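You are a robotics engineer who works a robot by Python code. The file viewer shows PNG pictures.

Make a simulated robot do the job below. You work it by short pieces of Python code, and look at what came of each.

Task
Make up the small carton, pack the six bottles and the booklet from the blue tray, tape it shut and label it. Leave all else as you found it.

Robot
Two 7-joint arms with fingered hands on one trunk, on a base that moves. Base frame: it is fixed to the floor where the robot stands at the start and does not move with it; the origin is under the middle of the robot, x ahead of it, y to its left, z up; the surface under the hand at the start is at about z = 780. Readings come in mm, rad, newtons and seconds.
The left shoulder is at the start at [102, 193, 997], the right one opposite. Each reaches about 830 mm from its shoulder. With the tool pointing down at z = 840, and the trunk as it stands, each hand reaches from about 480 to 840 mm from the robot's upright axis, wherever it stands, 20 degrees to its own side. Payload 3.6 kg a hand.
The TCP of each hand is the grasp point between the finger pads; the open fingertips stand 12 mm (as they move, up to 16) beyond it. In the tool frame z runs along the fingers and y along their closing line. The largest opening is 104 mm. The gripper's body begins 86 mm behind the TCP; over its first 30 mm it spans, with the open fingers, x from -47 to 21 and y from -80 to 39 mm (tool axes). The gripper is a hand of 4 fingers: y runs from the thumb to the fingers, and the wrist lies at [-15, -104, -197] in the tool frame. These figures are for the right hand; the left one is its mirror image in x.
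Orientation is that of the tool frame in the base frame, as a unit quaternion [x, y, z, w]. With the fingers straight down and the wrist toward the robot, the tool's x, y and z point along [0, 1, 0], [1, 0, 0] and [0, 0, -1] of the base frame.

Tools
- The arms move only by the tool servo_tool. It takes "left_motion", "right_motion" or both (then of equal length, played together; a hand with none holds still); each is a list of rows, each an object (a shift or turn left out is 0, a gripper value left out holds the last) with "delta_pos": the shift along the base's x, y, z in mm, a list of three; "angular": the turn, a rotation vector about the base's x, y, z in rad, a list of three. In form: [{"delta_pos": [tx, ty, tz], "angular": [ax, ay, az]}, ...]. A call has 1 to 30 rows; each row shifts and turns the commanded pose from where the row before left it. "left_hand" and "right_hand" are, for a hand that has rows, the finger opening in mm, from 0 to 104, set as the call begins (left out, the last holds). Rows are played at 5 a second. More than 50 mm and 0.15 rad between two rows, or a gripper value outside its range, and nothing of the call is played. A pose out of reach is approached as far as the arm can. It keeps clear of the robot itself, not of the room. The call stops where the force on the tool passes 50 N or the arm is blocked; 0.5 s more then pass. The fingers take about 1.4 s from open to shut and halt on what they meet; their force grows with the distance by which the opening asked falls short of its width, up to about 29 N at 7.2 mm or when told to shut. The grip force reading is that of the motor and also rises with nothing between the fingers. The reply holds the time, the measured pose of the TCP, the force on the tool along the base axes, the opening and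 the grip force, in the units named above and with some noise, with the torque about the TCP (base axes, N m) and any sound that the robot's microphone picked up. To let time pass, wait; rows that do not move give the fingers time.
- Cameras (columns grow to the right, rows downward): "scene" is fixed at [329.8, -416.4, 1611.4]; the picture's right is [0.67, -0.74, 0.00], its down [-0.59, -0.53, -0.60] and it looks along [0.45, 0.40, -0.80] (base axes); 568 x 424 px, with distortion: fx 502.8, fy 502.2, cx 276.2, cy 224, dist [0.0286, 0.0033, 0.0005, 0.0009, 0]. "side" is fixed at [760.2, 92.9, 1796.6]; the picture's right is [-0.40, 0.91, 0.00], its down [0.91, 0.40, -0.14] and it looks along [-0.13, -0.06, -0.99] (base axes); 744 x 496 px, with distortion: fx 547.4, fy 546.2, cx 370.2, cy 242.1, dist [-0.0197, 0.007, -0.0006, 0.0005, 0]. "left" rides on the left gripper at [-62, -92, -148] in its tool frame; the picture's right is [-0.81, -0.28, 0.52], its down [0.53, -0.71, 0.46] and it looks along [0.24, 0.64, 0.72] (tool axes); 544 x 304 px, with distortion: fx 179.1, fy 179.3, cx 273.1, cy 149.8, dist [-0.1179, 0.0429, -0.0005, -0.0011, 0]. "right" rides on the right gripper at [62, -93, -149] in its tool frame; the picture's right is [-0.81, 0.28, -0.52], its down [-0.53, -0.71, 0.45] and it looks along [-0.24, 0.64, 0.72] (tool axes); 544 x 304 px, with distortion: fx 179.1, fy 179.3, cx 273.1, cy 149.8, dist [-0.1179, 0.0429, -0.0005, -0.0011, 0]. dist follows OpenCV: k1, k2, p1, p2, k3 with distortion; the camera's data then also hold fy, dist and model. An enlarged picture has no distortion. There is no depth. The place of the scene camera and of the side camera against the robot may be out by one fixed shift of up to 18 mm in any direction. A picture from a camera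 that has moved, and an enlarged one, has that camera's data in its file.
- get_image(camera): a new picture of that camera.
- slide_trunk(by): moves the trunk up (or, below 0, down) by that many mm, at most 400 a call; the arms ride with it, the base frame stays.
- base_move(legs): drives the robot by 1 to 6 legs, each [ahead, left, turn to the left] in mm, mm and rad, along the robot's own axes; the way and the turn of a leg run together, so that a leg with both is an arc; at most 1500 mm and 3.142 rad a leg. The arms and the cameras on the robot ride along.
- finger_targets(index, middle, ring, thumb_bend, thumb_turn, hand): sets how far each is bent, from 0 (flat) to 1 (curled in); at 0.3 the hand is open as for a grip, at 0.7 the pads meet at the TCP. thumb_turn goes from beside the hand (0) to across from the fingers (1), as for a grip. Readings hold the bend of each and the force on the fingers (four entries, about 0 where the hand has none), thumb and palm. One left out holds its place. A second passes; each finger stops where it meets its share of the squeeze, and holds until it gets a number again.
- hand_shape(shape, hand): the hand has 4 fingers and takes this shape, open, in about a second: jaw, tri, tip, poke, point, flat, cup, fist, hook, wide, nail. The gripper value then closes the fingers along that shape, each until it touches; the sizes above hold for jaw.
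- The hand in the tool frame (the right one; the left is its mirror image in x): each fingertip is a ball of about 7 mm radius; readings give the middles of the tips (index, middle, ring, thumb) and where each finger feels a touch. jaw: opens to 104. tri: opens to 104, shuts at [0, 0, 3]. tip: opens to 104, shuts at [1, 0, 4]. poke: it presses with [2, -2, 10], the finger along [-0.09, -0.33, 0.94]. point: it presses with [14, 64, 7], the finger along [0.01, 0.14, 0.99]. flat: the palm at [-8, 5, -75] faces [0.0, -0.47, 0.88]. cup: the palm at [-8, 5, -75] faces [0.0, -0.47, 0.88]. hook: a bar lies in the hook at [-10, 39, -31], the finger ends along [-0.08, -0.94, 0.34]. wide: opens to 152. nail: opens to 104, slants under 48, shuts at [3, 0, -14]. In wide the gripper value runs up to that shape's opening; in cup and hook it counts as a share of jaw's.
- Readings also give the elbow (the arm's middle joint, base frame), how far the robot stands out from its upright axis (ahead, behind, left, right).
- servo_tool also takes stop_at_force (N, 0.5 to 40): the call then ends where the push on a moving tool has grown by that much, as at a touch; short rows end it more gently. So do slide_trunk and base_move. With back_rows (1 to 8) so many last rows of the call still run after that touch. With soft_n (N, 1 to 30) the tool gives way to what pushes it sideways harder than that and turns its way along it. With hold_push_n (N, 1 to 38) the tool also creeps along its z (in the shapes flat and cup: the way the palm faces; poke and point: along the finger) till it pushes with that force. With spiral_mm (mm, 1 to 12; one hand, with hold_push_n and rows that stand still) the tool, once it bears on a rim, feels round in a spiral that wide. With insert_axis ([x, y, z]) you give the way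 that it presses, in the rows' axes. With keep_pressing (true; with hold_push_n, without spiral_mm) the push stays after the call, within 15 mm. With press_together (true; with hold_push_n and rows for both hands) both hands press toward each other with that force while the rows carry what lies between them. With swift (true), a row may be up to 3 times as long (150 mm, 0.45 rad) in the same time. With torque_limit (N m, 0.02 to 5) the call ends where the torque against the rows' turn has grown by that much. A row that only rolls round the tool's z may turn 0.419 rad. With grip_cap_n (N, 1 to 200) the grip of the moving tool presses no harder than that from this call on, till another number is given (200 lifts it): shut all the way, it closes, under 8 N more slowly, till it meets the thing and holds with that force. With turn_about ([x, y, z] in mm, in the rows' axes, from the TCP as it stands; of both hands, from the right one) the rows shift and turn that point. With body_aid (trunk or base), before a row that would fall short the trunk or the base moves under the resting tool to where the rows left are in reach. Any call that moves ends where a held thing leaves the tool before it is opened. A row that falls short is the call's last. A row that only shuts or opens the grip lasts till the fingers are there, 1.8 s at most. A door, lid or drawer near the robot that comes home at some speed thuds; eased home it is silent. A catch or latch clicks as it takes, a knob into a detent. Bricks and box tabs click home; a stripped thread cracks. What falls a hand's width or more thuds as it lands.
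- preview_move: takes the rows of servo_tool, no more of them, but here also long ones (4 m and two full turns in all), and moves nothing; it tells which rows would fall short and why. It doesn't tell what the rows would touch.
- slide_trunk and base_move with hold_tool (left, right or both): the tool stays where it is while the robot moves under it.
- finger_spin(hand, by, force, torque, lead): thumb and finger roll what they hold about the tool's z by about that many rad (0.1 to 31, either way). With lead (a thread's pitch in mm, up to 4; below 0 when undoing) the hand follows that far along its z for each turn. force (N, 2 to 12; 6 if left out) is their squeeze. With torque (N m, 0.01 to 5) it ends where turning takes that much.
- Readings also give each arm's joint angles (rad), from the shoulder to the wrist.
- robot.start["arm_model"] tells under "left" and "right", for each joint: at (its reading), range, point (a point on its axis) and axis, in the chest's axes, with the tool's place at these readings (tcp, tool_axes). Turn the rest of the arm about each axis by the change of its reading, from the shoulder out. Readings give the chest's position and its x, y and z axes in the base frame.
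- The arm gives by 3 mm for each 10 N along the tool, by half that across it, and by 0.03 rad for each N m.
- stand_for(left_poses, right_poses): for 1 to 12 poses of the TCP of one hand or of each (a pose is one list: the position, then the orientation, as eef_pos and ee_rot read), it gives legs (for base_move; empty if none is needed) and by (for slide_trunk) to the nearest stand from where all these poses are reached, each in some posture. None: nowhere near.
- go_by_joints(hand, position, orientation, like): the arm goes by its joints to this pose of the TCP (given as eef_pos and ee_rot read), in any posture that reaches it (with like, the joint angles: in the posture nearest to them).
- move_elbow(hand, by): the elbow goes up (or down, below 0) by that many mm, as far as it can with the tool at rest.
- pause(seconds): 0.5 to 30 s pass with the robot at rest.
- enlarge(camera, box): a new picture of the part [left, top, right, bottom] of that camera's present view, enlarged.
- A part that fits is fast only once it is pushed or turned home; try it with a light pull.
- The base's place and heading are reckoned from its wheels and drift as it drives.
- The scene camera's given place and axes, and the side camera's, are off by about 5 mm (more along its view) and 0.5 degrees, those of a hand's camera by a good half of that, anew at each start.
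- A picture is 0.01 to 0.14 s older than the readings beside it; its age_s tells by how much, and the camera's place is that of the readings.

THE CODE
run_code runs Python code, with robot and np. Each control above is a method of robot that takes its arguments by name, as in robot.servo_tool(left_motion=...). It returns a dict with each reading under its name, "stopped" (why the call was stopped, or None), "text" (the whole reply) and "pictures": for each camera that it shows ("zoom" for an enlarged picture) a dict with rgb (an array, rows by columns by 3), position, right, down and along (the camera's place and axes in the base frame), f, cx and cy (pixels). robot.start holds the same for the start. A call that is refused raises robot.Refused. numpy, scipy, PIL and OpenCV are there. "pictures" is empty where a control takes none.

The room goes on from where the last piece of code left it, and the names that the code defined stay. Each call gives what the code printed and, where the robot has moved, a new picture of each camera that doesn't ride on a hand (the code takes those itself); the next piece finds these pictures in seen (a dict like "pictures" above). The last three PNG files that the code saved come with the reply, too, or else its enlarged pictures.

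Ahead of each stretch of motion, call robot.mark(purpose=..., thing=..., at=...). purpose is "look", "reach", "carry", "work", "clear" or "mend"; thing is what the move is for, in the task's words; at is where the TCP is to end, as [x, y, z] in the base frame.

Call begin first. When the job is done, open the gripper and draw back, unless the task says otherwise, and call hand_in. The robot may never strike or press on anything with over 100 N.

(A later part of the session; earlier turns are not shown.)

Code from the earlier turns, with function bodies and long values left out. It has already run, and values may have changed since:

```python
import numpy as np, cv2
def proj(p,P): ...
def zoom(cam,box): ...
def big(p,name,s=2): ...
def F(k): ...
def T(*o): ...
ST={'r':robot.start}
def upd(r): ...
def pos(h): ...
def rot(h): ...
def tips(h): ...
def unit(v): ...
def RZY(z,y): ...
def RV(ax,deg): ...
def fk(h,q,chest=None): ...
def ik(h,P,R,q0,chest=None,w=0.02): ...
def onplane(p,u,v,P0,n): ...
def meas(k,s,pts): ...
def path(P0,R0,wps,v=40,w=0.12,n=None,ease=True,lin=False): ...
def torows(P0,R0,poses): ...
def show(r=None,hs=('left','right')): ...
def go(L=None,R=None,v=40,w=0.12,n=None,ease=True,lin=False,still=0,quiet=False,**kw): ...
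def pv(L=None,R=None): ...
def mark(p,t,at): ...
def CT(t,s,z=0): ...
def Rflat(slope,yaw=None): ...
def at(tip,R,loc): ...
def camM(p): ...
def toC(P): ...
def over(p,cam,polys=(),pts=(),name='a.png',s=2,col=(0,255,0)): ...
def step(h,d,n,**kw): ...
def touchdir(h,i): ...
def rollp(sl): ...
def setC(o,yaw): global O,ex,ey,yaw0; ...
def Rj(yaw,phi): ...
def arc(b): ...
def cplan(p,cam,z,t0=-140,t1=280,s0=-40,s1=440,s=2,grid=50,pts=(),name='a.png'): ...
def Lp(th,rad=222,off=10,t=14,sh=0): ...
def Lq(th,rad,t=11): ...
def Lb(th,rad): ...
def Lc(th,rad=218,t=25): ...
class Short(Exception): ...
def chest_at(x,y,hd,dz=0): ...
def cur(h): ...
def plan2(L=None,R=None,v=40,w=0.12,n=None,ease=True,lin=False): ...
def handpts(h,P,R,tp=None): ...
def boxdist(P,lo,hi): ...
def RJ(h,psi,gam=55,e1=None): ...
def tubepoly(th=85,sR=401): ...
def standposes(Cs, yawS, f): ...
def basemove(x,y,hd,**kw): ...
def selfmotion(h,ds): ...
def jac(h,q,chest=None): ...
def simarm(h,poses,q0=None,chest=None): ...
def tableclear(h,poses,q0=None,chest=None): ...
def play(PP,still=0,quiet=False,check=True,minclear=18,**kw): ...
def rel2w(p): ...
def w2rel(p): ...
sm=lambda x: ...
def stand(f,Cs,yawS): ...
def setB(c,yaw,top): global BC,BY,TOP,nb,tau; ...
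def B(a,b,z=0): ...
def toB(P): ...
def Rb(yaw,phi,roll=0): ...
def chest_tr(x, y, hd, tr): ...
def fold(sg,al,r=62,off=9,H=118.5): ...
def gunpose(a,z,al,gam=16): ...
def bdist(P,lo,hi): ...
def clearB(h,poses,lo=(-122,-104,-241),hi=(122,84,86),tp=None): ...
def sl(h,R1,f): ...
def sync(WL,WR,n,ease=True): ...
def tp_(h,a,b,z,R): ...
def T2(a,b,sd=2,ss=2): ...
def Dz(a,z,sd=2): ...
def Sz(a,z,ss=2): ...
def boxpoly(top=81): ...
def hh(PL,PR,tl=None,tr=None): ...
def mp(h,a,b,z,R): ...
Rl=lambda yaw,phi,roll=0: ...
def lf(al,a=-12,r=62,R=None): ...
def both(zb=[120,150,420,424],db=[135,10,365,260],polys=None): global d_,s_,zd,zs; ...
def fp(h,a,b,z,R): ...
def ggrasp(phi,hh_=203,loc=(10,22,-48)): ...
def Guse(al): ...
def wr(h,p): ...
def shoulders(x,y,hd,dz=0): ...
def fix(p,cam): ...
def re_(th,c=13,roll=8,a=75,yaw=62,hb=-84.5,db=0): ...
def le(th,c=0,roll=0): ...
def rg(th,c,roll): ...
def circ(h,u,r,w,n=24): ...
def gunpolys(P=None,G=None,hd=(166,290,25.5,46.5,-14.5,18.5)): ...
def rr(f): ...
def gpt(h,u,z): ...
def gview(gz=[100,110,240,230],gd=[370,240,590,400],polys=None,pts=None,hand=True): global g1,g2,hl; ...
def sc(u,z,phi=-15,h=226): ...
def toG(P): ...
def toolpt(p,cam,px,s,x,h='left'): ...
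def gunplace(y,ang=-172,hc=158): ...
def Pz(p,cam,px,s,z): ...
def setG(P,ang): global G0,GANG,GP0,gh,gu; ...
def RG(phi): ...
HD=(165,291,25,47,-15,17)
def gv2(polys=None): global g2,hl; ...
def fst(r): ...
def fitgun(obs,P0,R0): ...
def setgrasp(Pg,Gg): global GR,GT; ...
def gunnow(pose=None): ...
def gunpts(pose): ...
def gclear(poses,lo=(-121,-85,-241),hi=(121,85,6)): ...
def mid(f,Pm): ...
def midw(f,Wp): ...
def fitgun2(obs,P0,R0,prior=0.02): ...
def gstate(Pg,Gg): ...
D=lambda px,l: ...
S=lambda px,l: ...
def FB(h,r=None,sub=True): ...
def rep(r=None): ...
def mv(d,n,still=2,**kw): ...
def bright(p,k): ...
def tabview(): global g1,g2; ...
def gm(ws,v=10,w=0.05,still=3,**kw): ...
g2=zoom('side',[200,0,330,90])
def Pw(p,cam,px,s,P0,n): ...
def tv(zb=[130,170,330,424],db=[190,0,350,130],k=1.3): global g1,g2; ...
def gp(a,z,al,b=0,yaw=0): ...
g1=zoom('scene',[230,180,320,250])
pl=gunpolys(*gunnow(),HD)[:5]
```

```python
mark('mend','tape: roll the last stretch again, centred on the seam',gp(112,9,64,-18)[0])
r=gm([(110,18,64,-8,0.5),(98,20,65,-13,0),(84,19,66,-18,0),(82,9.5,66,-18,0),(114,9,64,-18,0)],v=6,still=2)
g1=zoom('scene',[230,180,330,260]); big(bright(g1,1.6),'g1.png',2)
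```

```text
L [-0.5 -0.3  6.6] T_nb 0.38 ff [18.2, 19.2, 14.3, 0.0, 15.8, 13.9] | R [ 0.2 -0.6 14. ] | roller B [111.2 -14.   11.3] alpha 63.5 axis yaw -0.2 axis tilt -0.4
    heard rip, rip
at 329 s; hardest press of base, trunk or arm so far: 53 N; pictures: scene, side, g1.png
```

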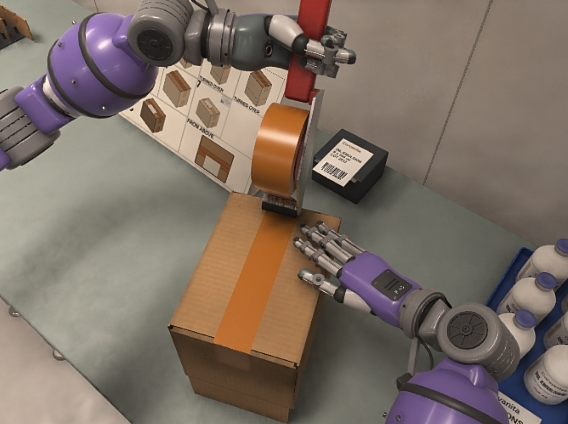

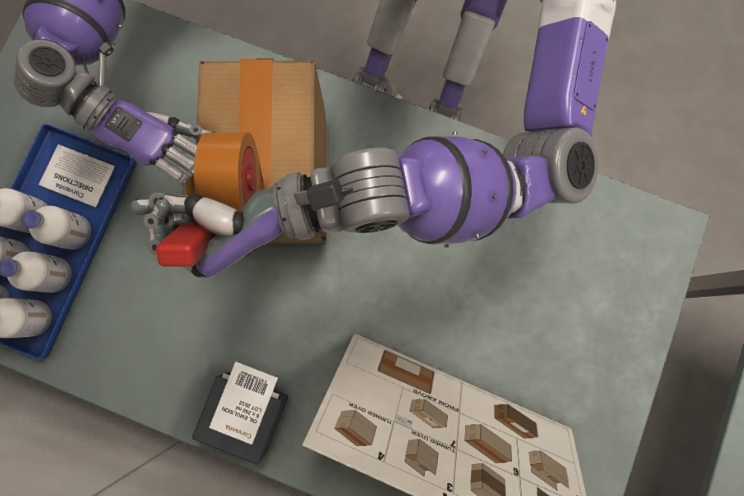

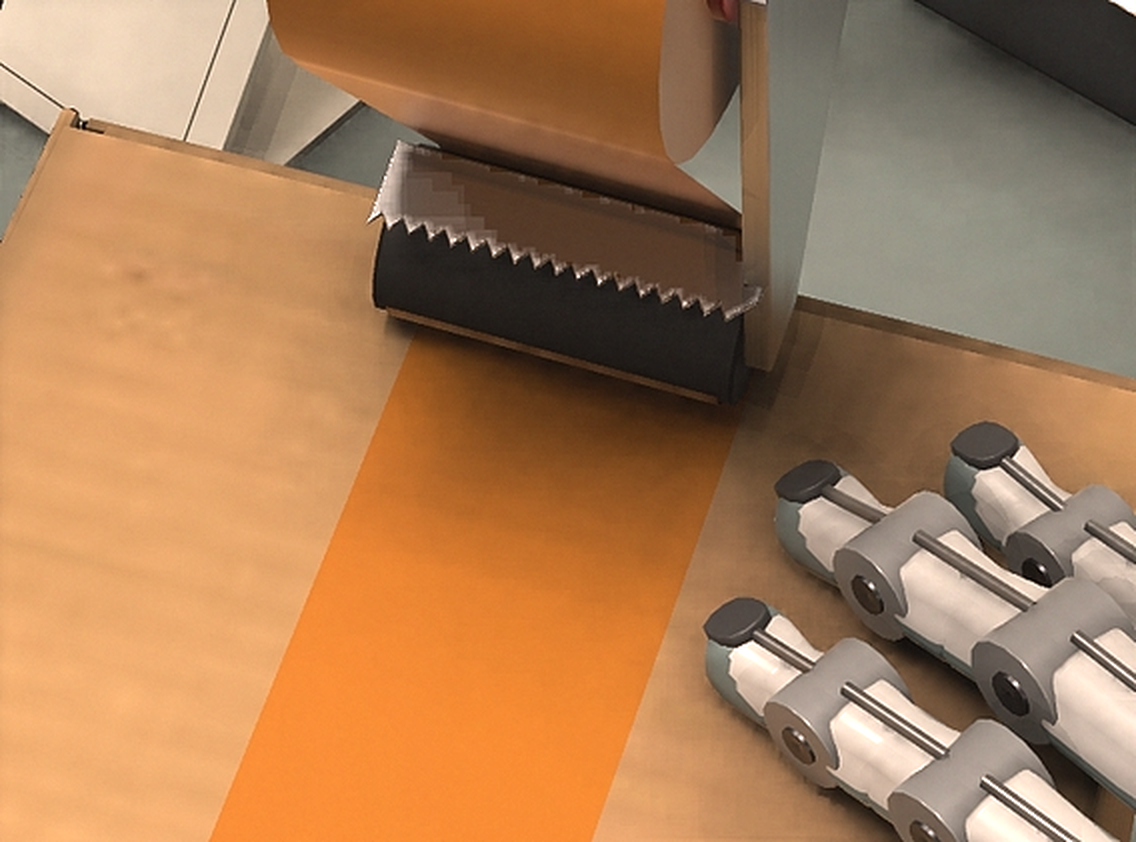

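```python
import inspect, time
rep()
both()
print(robot.start.keys())
```

```text
L [-0.5 -0.3  6.6] T_nb 0.38 ff [18.2, 19.2, 14.3, 0.0, 15.8, 13.9] | R [ 0.2 -0.6 14. ] | roller B [111.2 -14.   11.3] alpha 63.5 axis yaw -0.2 axis tilt -0.4
    heard rip, rip
dict_keys(['stopped', 'text', 't', 'left_eef_pos', 'left_ee_rot', 'left_contact_force', 'left_wrist_torque', 'left_finger_gap', 'left_grasp_force', 'left_shape', 'left_bend', 'left_finger forces', 'left_fingertips', 'left_joint angles', 'left_elbow', 'right_eef_pos', 'right_ee_rot', 'right_contact_force', 'right_wrist_torque', 'right_finger_gap', 'right_grasp_force', 'right_shape', 'right_bend', 'right_finger forces', 'right_fingertips', 'right_joint angles', 'right_elbow', 'trunk travel left (down, up)', 'robot x, y, heading', 'stands out', 'chest position', 'chest axes', 'pictures', 'arm_model'])
at 329 s; hardest press of base, trunk or arm so far: 53 N; pictures: zs.png, zd.png
```

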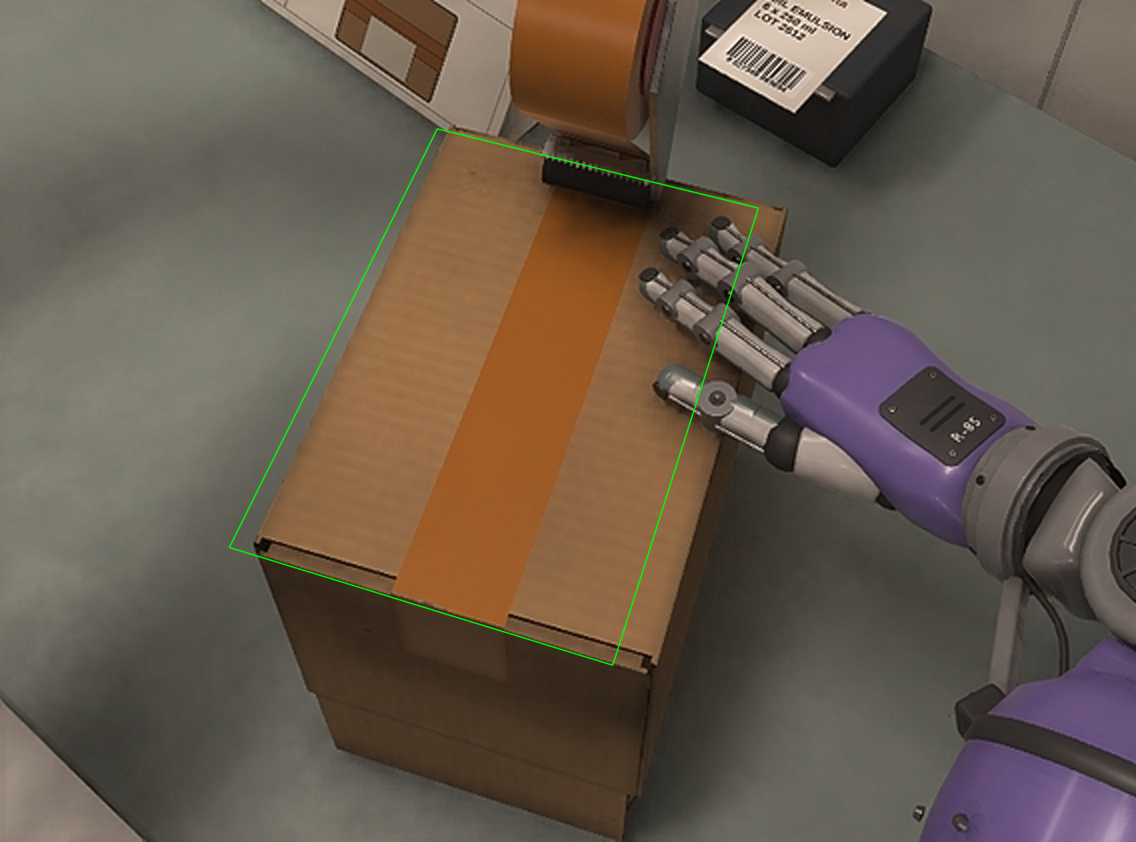

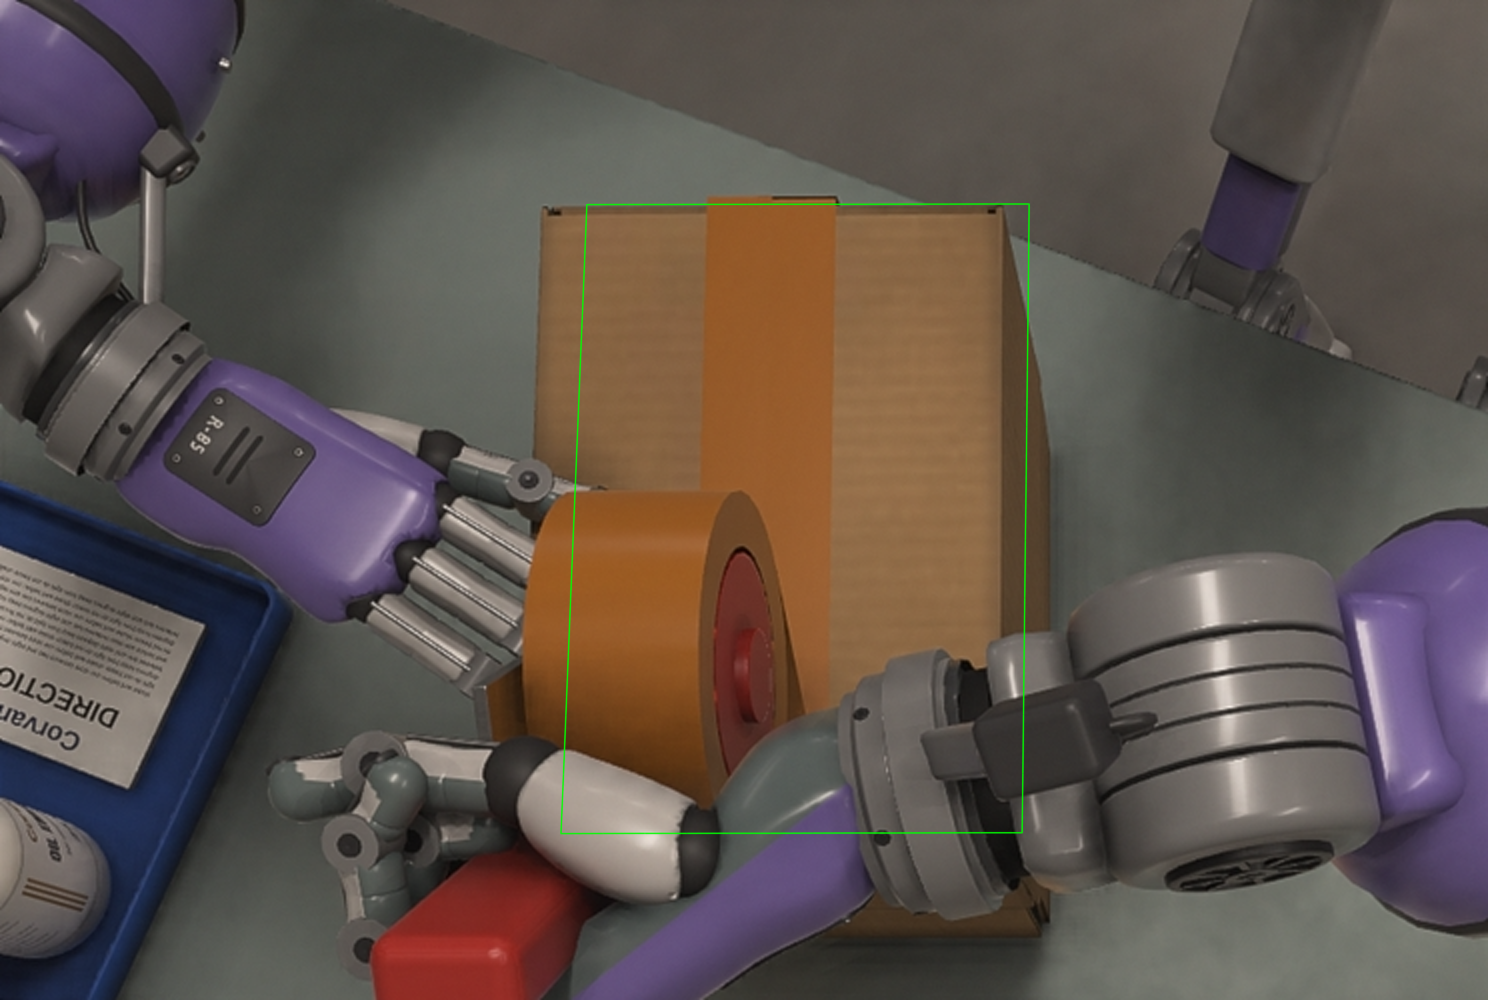

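```python
def gmodel(a,z,al,Fa,Fz,c=6,c2=0.4):
    s_,c_=np.sin(np.radians(al)),np.cos(np.radians(al))
    Fu=-Fa*s_+Fz*c_-4.2*(113*c_+9*s_)/228; Fh=Fa*c_+Fz*s_
    return np.round([a-(c*Fu*-s_+c2*Fh*c_), z-(c*Fu*c_+c2*Fh*s_)],1)
print(gmodel(102,16.5,64,-0.5,6.6),gmodel(110,16.5,55,-.3,6),gmodel(116,16.4,42,0,5.5))
mark('work','tape the bottom seam, round the far edge',gp(124,6,40,-18)[0])
r=gm([(120.5,7,54,-18,0),(124,6,40,-18,0)],v=14,w=0.05)
tv([150,130,350,330],[170,100,400,300])
```

```text
[113.3   8.4] [120.5   6.8] [124.7   4.6]
L [0.5 0.  6.2] T_nb 0.46 ff [19.8, 20.1, 14.2, 0.1, 15.3, 14.5] | R [-0.  -0.7 12.9] | roller B [121.1 -16.6   7.6] alpha 39.4 axis yaw -0.4 axis tilt -0.3
at 332 s; hardest press of base, trunk or arm so far: 53 N; pictures: scene, side, g1.png, g2.png
```

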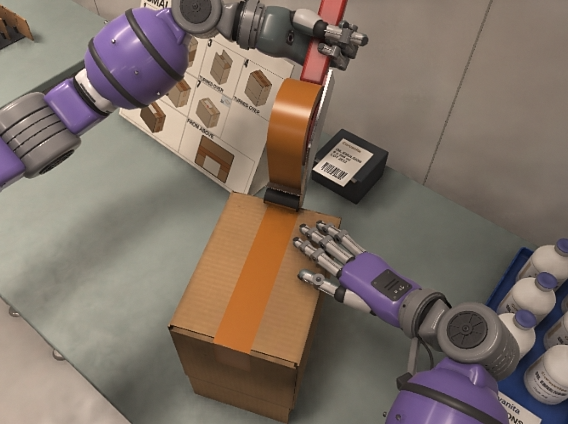

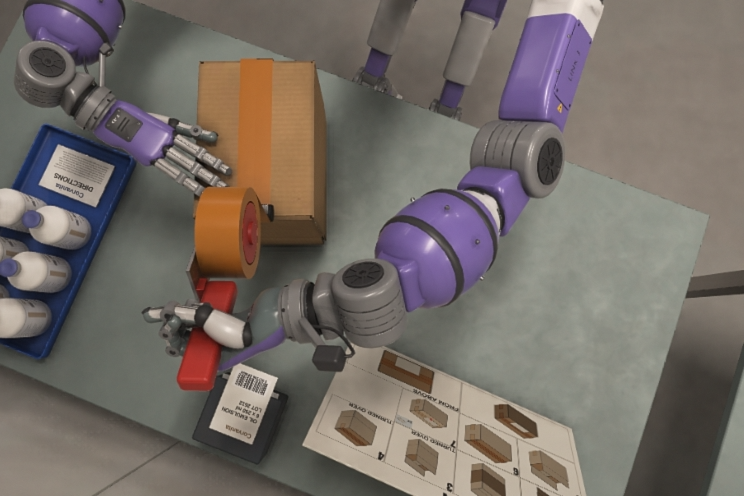

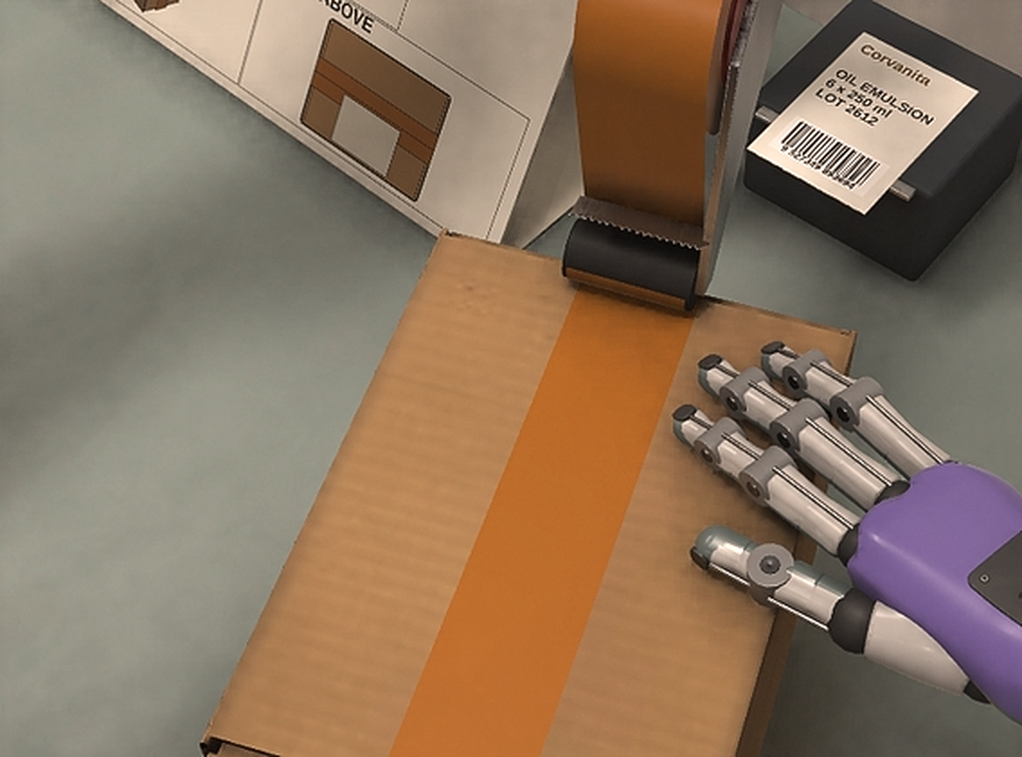

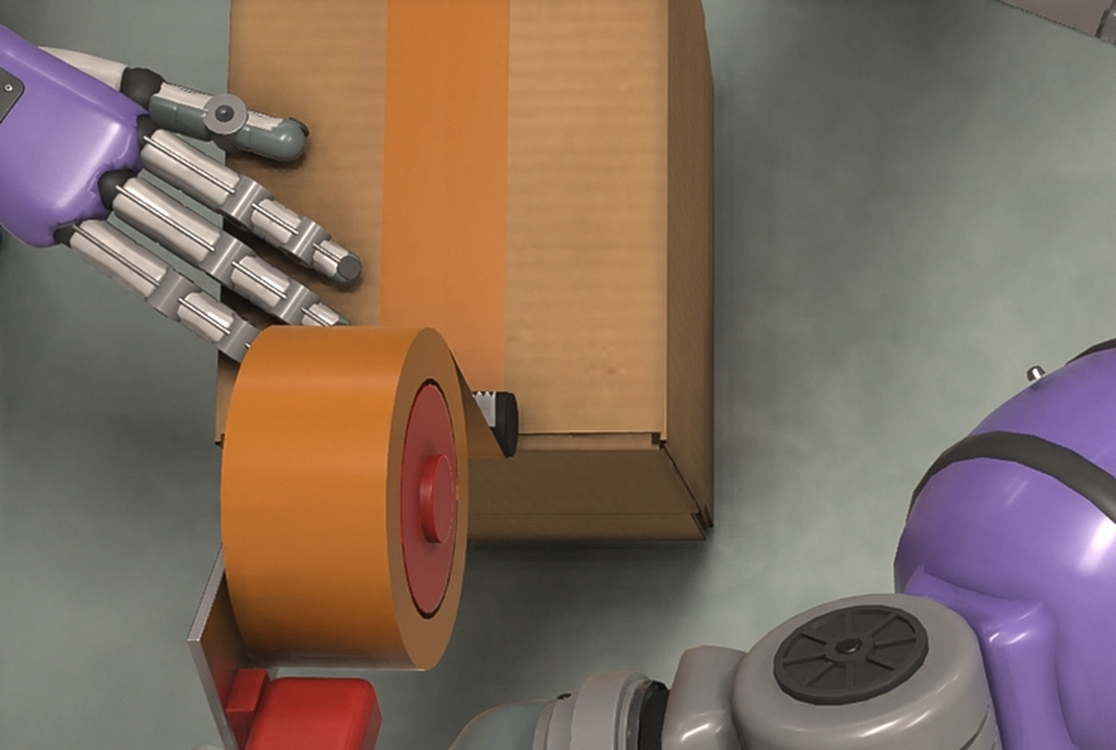

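```python
r=gm([(127,8,31,-19,0),(127,11,28,-20,0)],v=8,w=0.04)
tv([200,140,350,260],[200,160,340,270])
```

```text
L [0.1 0.2 0.3] T_nb -0.42 ff [13.0, 16.1, 17.7, 0.0, 17.0, 12.9] | R [-0.1 -0.3 13.6] | roller B [128.5 -18.3   6.7] alpha 28.7 axis yaw 0.1 axis tilt 0.2
at 334 s; hardest press of base, trunk or arm so far: 53 N; pictures: scene, side, g1.png, g2.png
```

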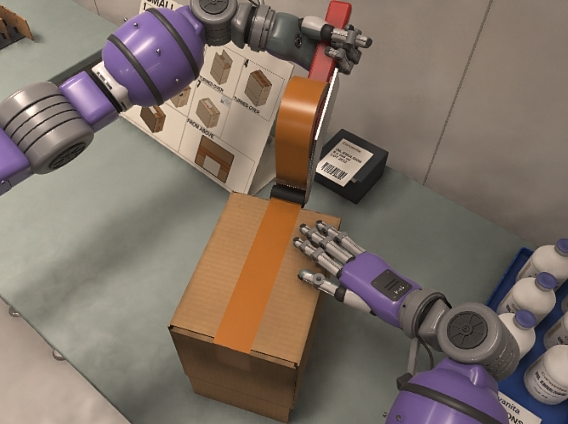

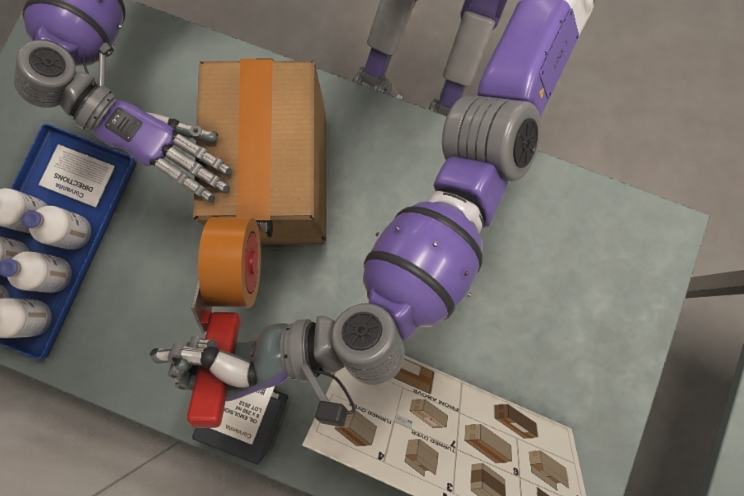

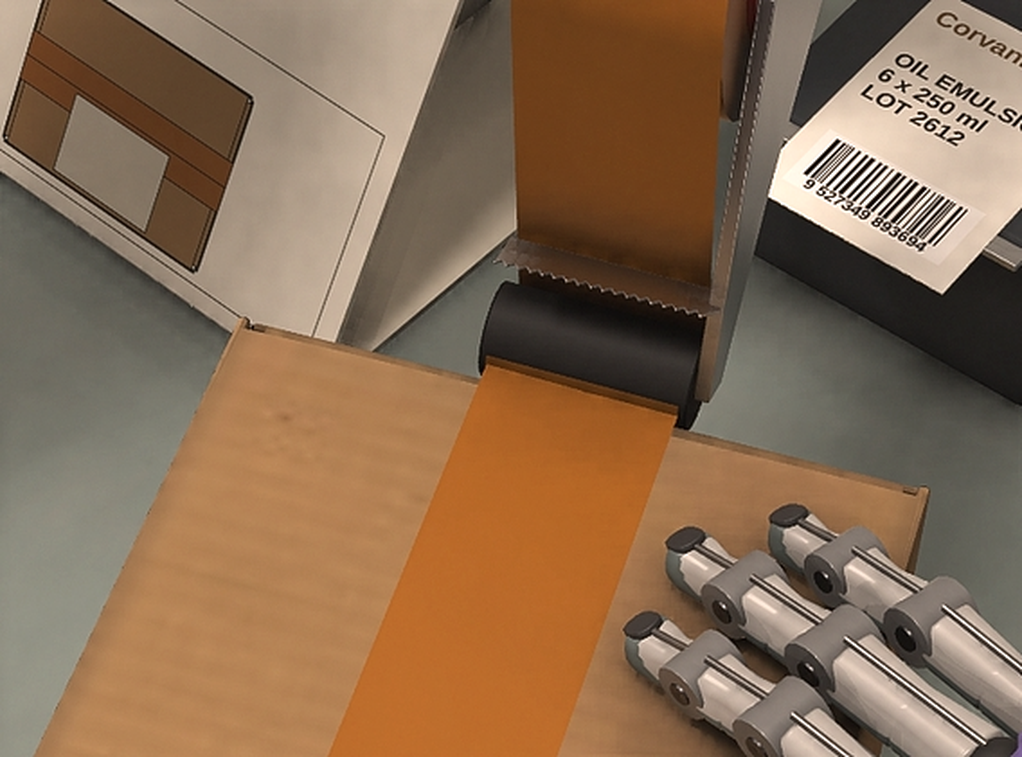

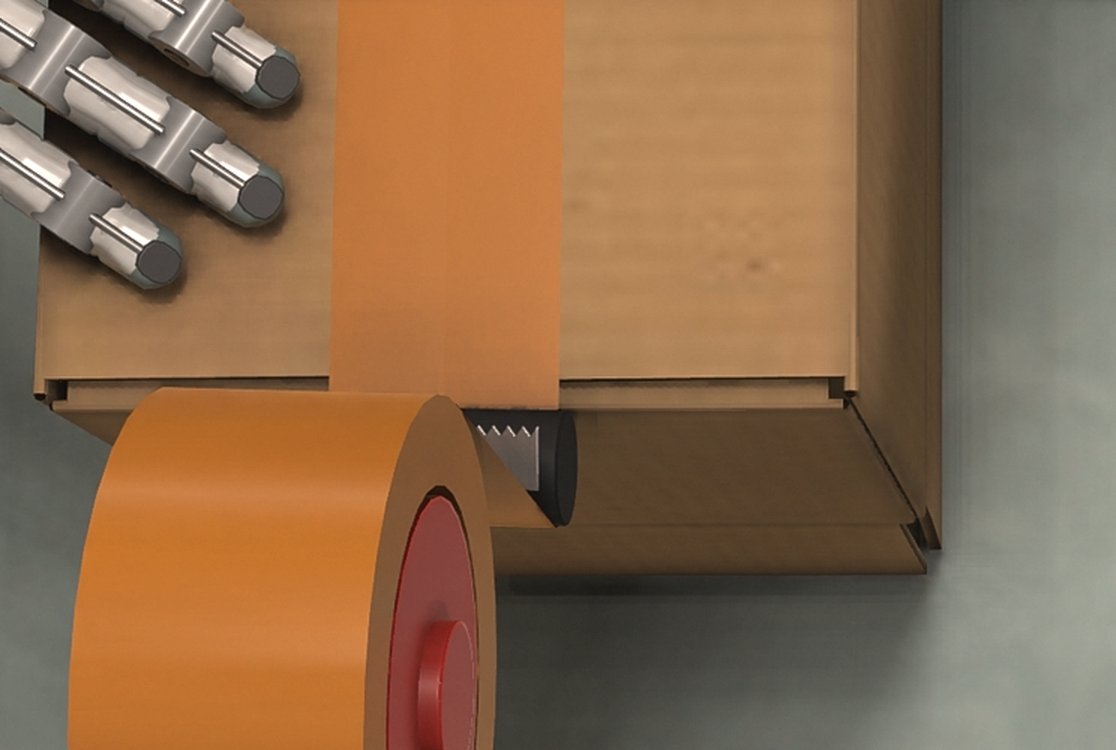

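```python
mark('work','press the tape down the far short wall',gp(120,-40,28,-20)[0])
r=gm([(122,9,28,-20,0),(121,0,28,-20,0)],v=5,w=0.04)
tv([200,140,350,260],[200,160,340,270])
```

```text
L [ 5.6 -0.2  2. ] T_nb -1.0 ff [14.4, 18.4, 21.5, 0.0, 22.4, 14.9] | R [-1.  -0.5 13.8] | roller B [124.2 -15.8  -6. ] alpha 29.3 axis yaw -0.2 axis tilt -0.1
    heard rip
at 336 s; hardest press of base, trunk or arm so far: 53 N; pictures: scene, side, g1.png, g2.png
```

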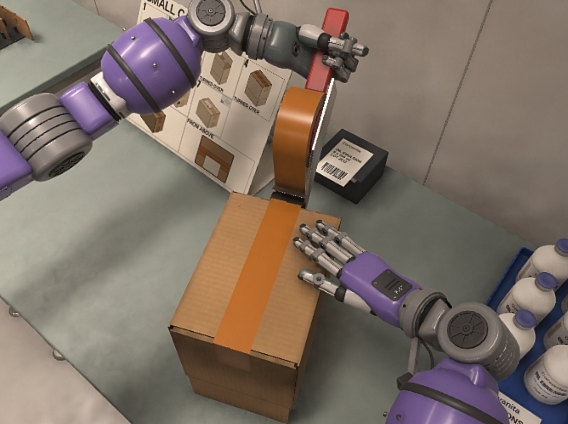

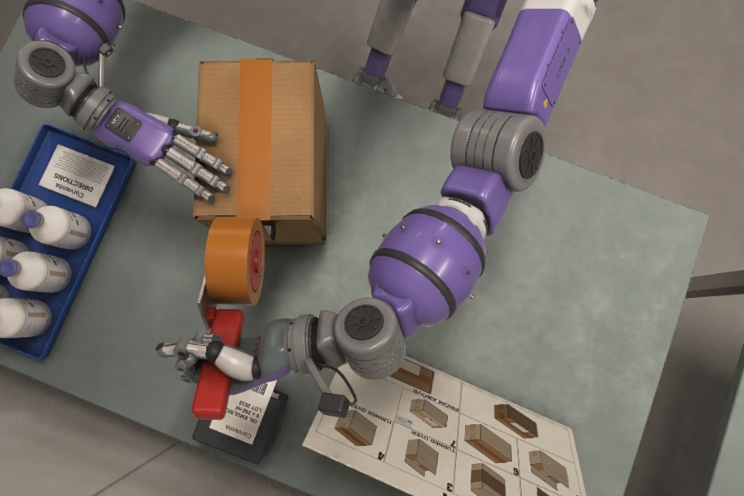

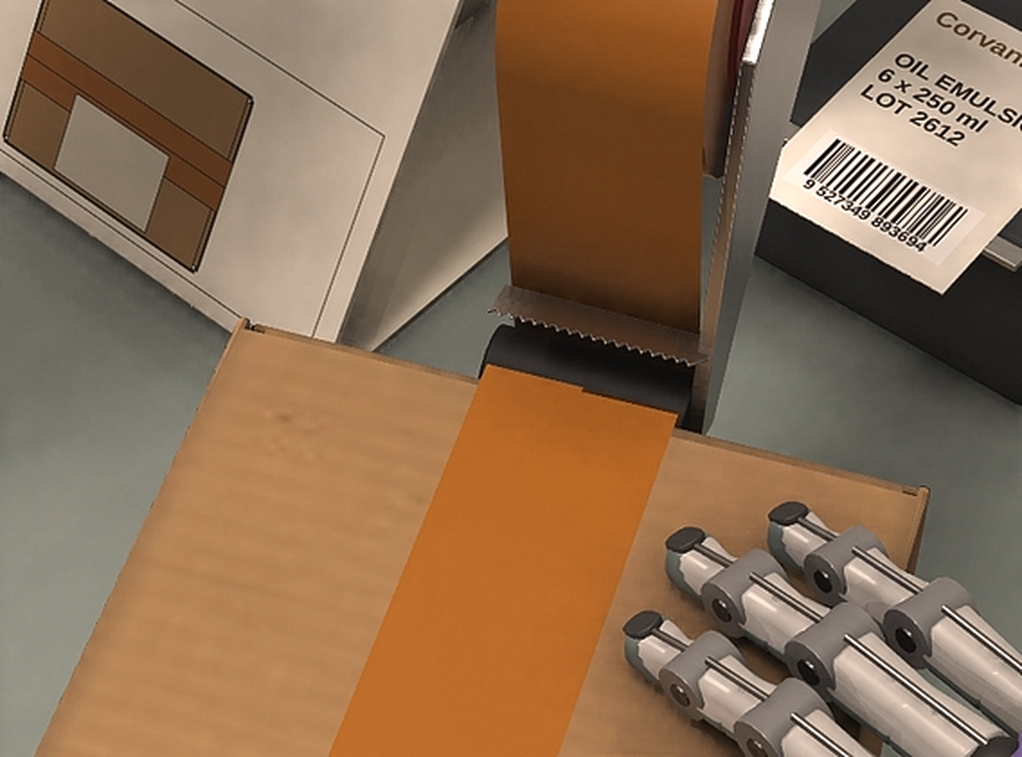

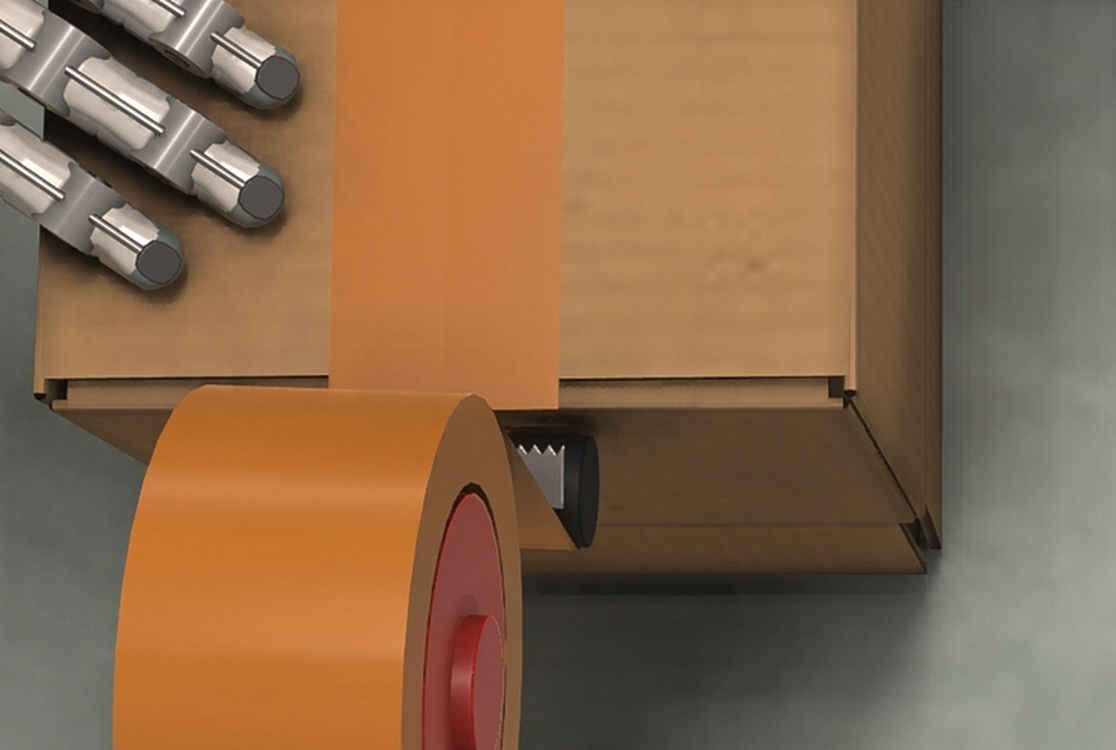

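```python
print(toB(Pw(g2,'side',(588,490),1.5,B(133,0,0),tau)).round(1), toB(Pz(g2,'side',(557,395),1.5,1025.5)).round(1), toB(Pz(g2,'side',(330,385),1.5,1025.5)).round(1))
r=gm([(121.5,-12,28,-22,0),(121.5,-44,28,-23,0)],v=7,w=0.04)
tv([200,140,350,260],[200,160,340,270])
hl=zoom('left',[100,20,460,304]); big(bright(hl,1.5),'hl.png',1.6)
```

```text
[133.   13.  -34.2] [119.3  13.    4.5] [117.1 -34.    4.5]
L [ 3.4 -0.3  1.2] T_nb -0.85 ff [15.0, 18.5, 20.5, 0.0, 21.1, 15.1] | R [-0.5 -0.4 13.4] | roller B [125.2 -20.7 -48.6] alpha 29.1 axis yaw -0.0 axis tilt -0.1
    heard rip
at 339 s; hardest press of base, trunk or arm so far: 53 N; pictures: scene, side, g1.png, g2.png, hl.png
```

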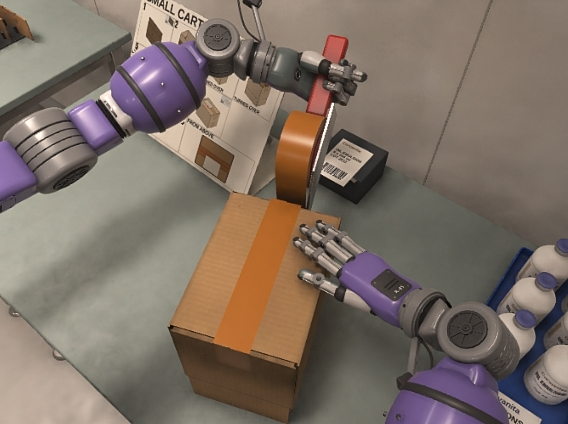

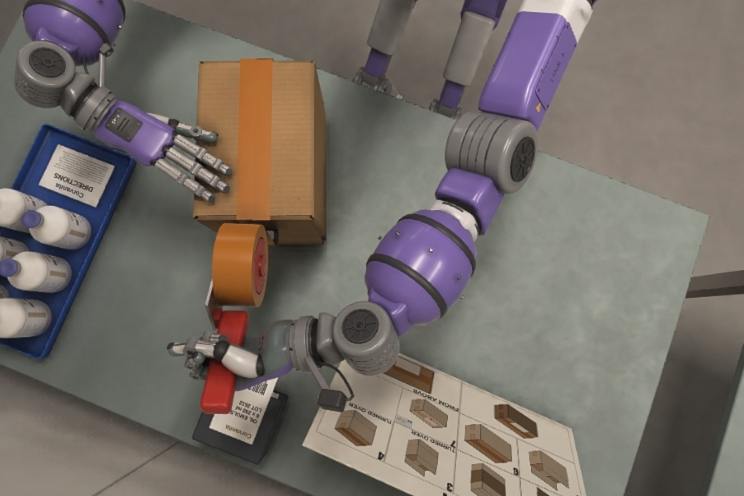

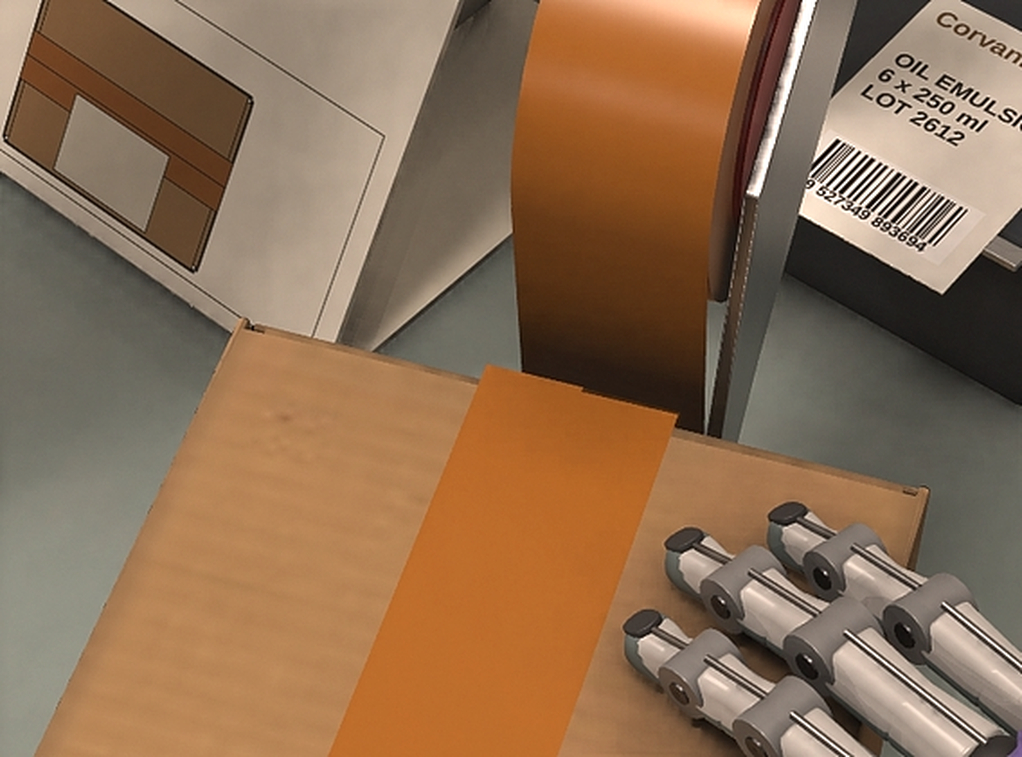

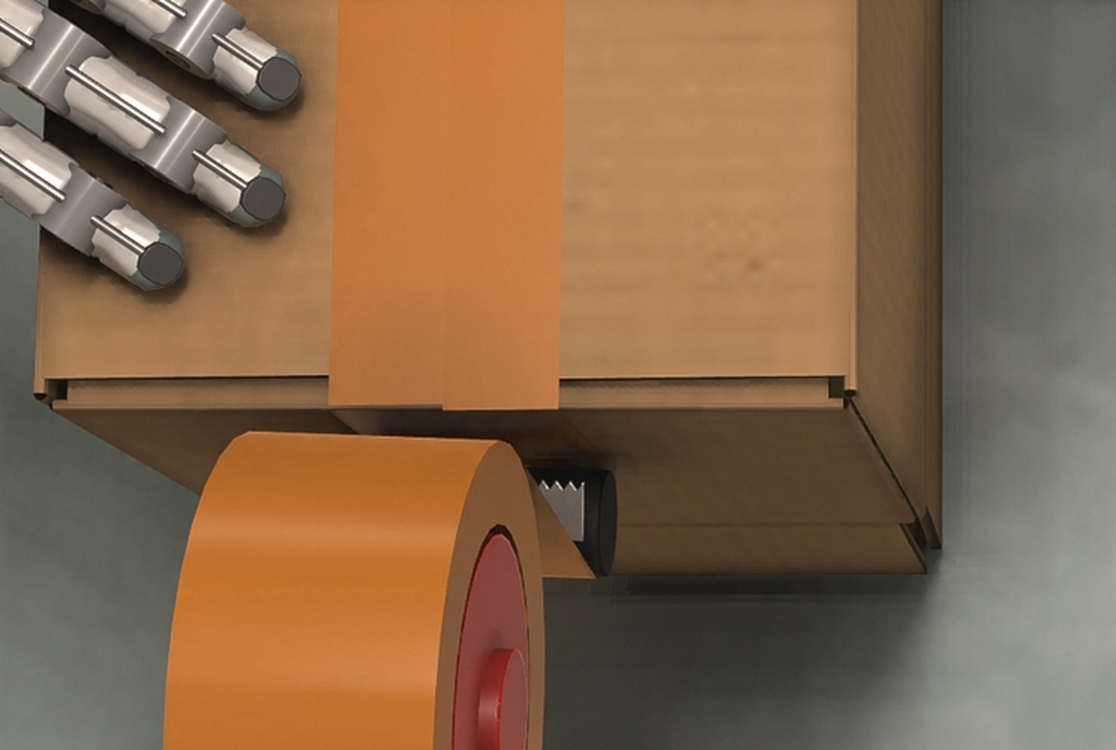

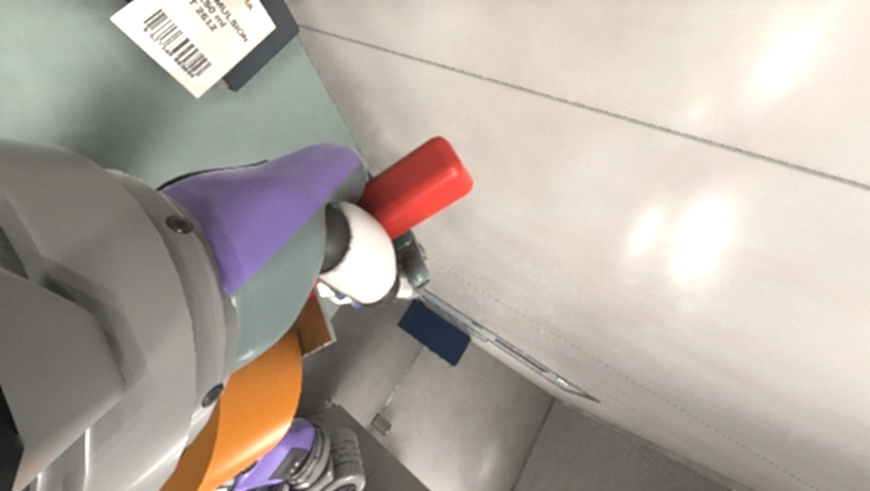

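```python
g2=zoom('side',[232,208,292,248]); big(bright(g2,2.5),'g2.png',1.5)
q=fix(g2,'side')
for z in (0,-25,-50,-75,-161): print(z,(proj(q,[B(120.6,13,z),B(120.6,-35,z)])*1.5).round(0).tolist())
print(ST['r']['text'][-700:])
```

```text
0 [[712.0, 213.0], [81.0, 214.0]]
-25 [[769.0, 270.0], [158.0, 271.0]]
-50 [[823.0, 324.0], [230.0, 325.0]]
-75 [[874.0, 375.0], [298.0, 376.0]]
-161 [[1028.0, 529.0], [504.0, 530.0]]
0.1, 0.0]
right_fingertips: [[12.4, 95.9, -24.5], [-11.1, 106.2, -19.8], [-33.0, 97.8, -24.4], [41.2, 57.6, -47.4]]
right_touch: [[12.0, 93.1, -20.7], [-9.8, 104.6, -14.9], [-32.9, 94.9, -18.9], -]
right_joint angles: [1.424, 0.923, -0.644, 1.414, 2.114, -1.37, -1.148]
right_elbow: [366.9, -481.8, 1034.2]
left joints allow a turn about the tool's z of: [0.873, 0.0]
trunk travel left (down, up): [-379.0, 158.0]
robot x, y, heading: [122.8, -45.3, 0.0]
stands out: [799.0, 266.0, 265.0, 509.0]
chest position: [177.4, -49.2, 1154.0]
chest axes: [[0.8666, -0.0034, -0.499], [0.0038, 1.0, -0.0003], [0.499, -0.0016, 0.8666]]
heard: rip
hardest press of base, trunk or arm so far: 53 N
stops so far: 3
at 339 s; hardest press of base, trunk or arm so far: 53 N; pictures: g2.png
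```

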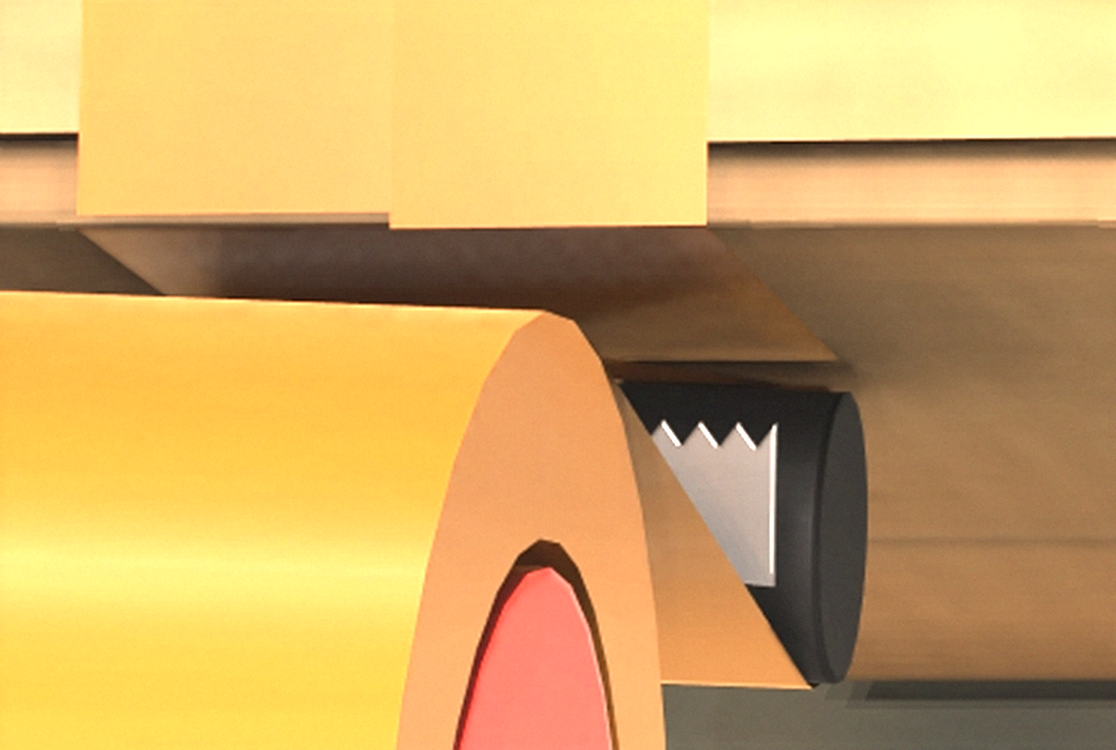

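```python
print(toB(Pw(g2,'side',(845,540),1.5,B(132.6,0,0),tau)).round(1))
mark('work','cut the tape with the blade',gp(116,-44,46,-22)[0])
r=gm([(116,-44,46,-22,0)],v=10,w=0.05)
g1=zoom('scene',[200,100,380,260]); big(bright(g1,1.2),'g1.png',1.6)
g2=zoom('side',[215,190,305,260]); big(bright(g2,2),'g2.png',1.5)
```

```text
[132.6   8.8 -87.5]
L [ 4.5 -0.1 -0.3] T_nb -1.18 ff [13.6, 18.2, 24.1, 0.0, 25.3, 18.4] | R [-0.7 -0.2 13.2] | roller B [121.6 -18.3 -49.4] alpha 47.6 axis yaw -0.4 axis tilt 0.0
    heard snap
at 342 s; hardest press of base, trunk or arm so far: 53 N; pictures: scene, side, g1.png, g2.png
```

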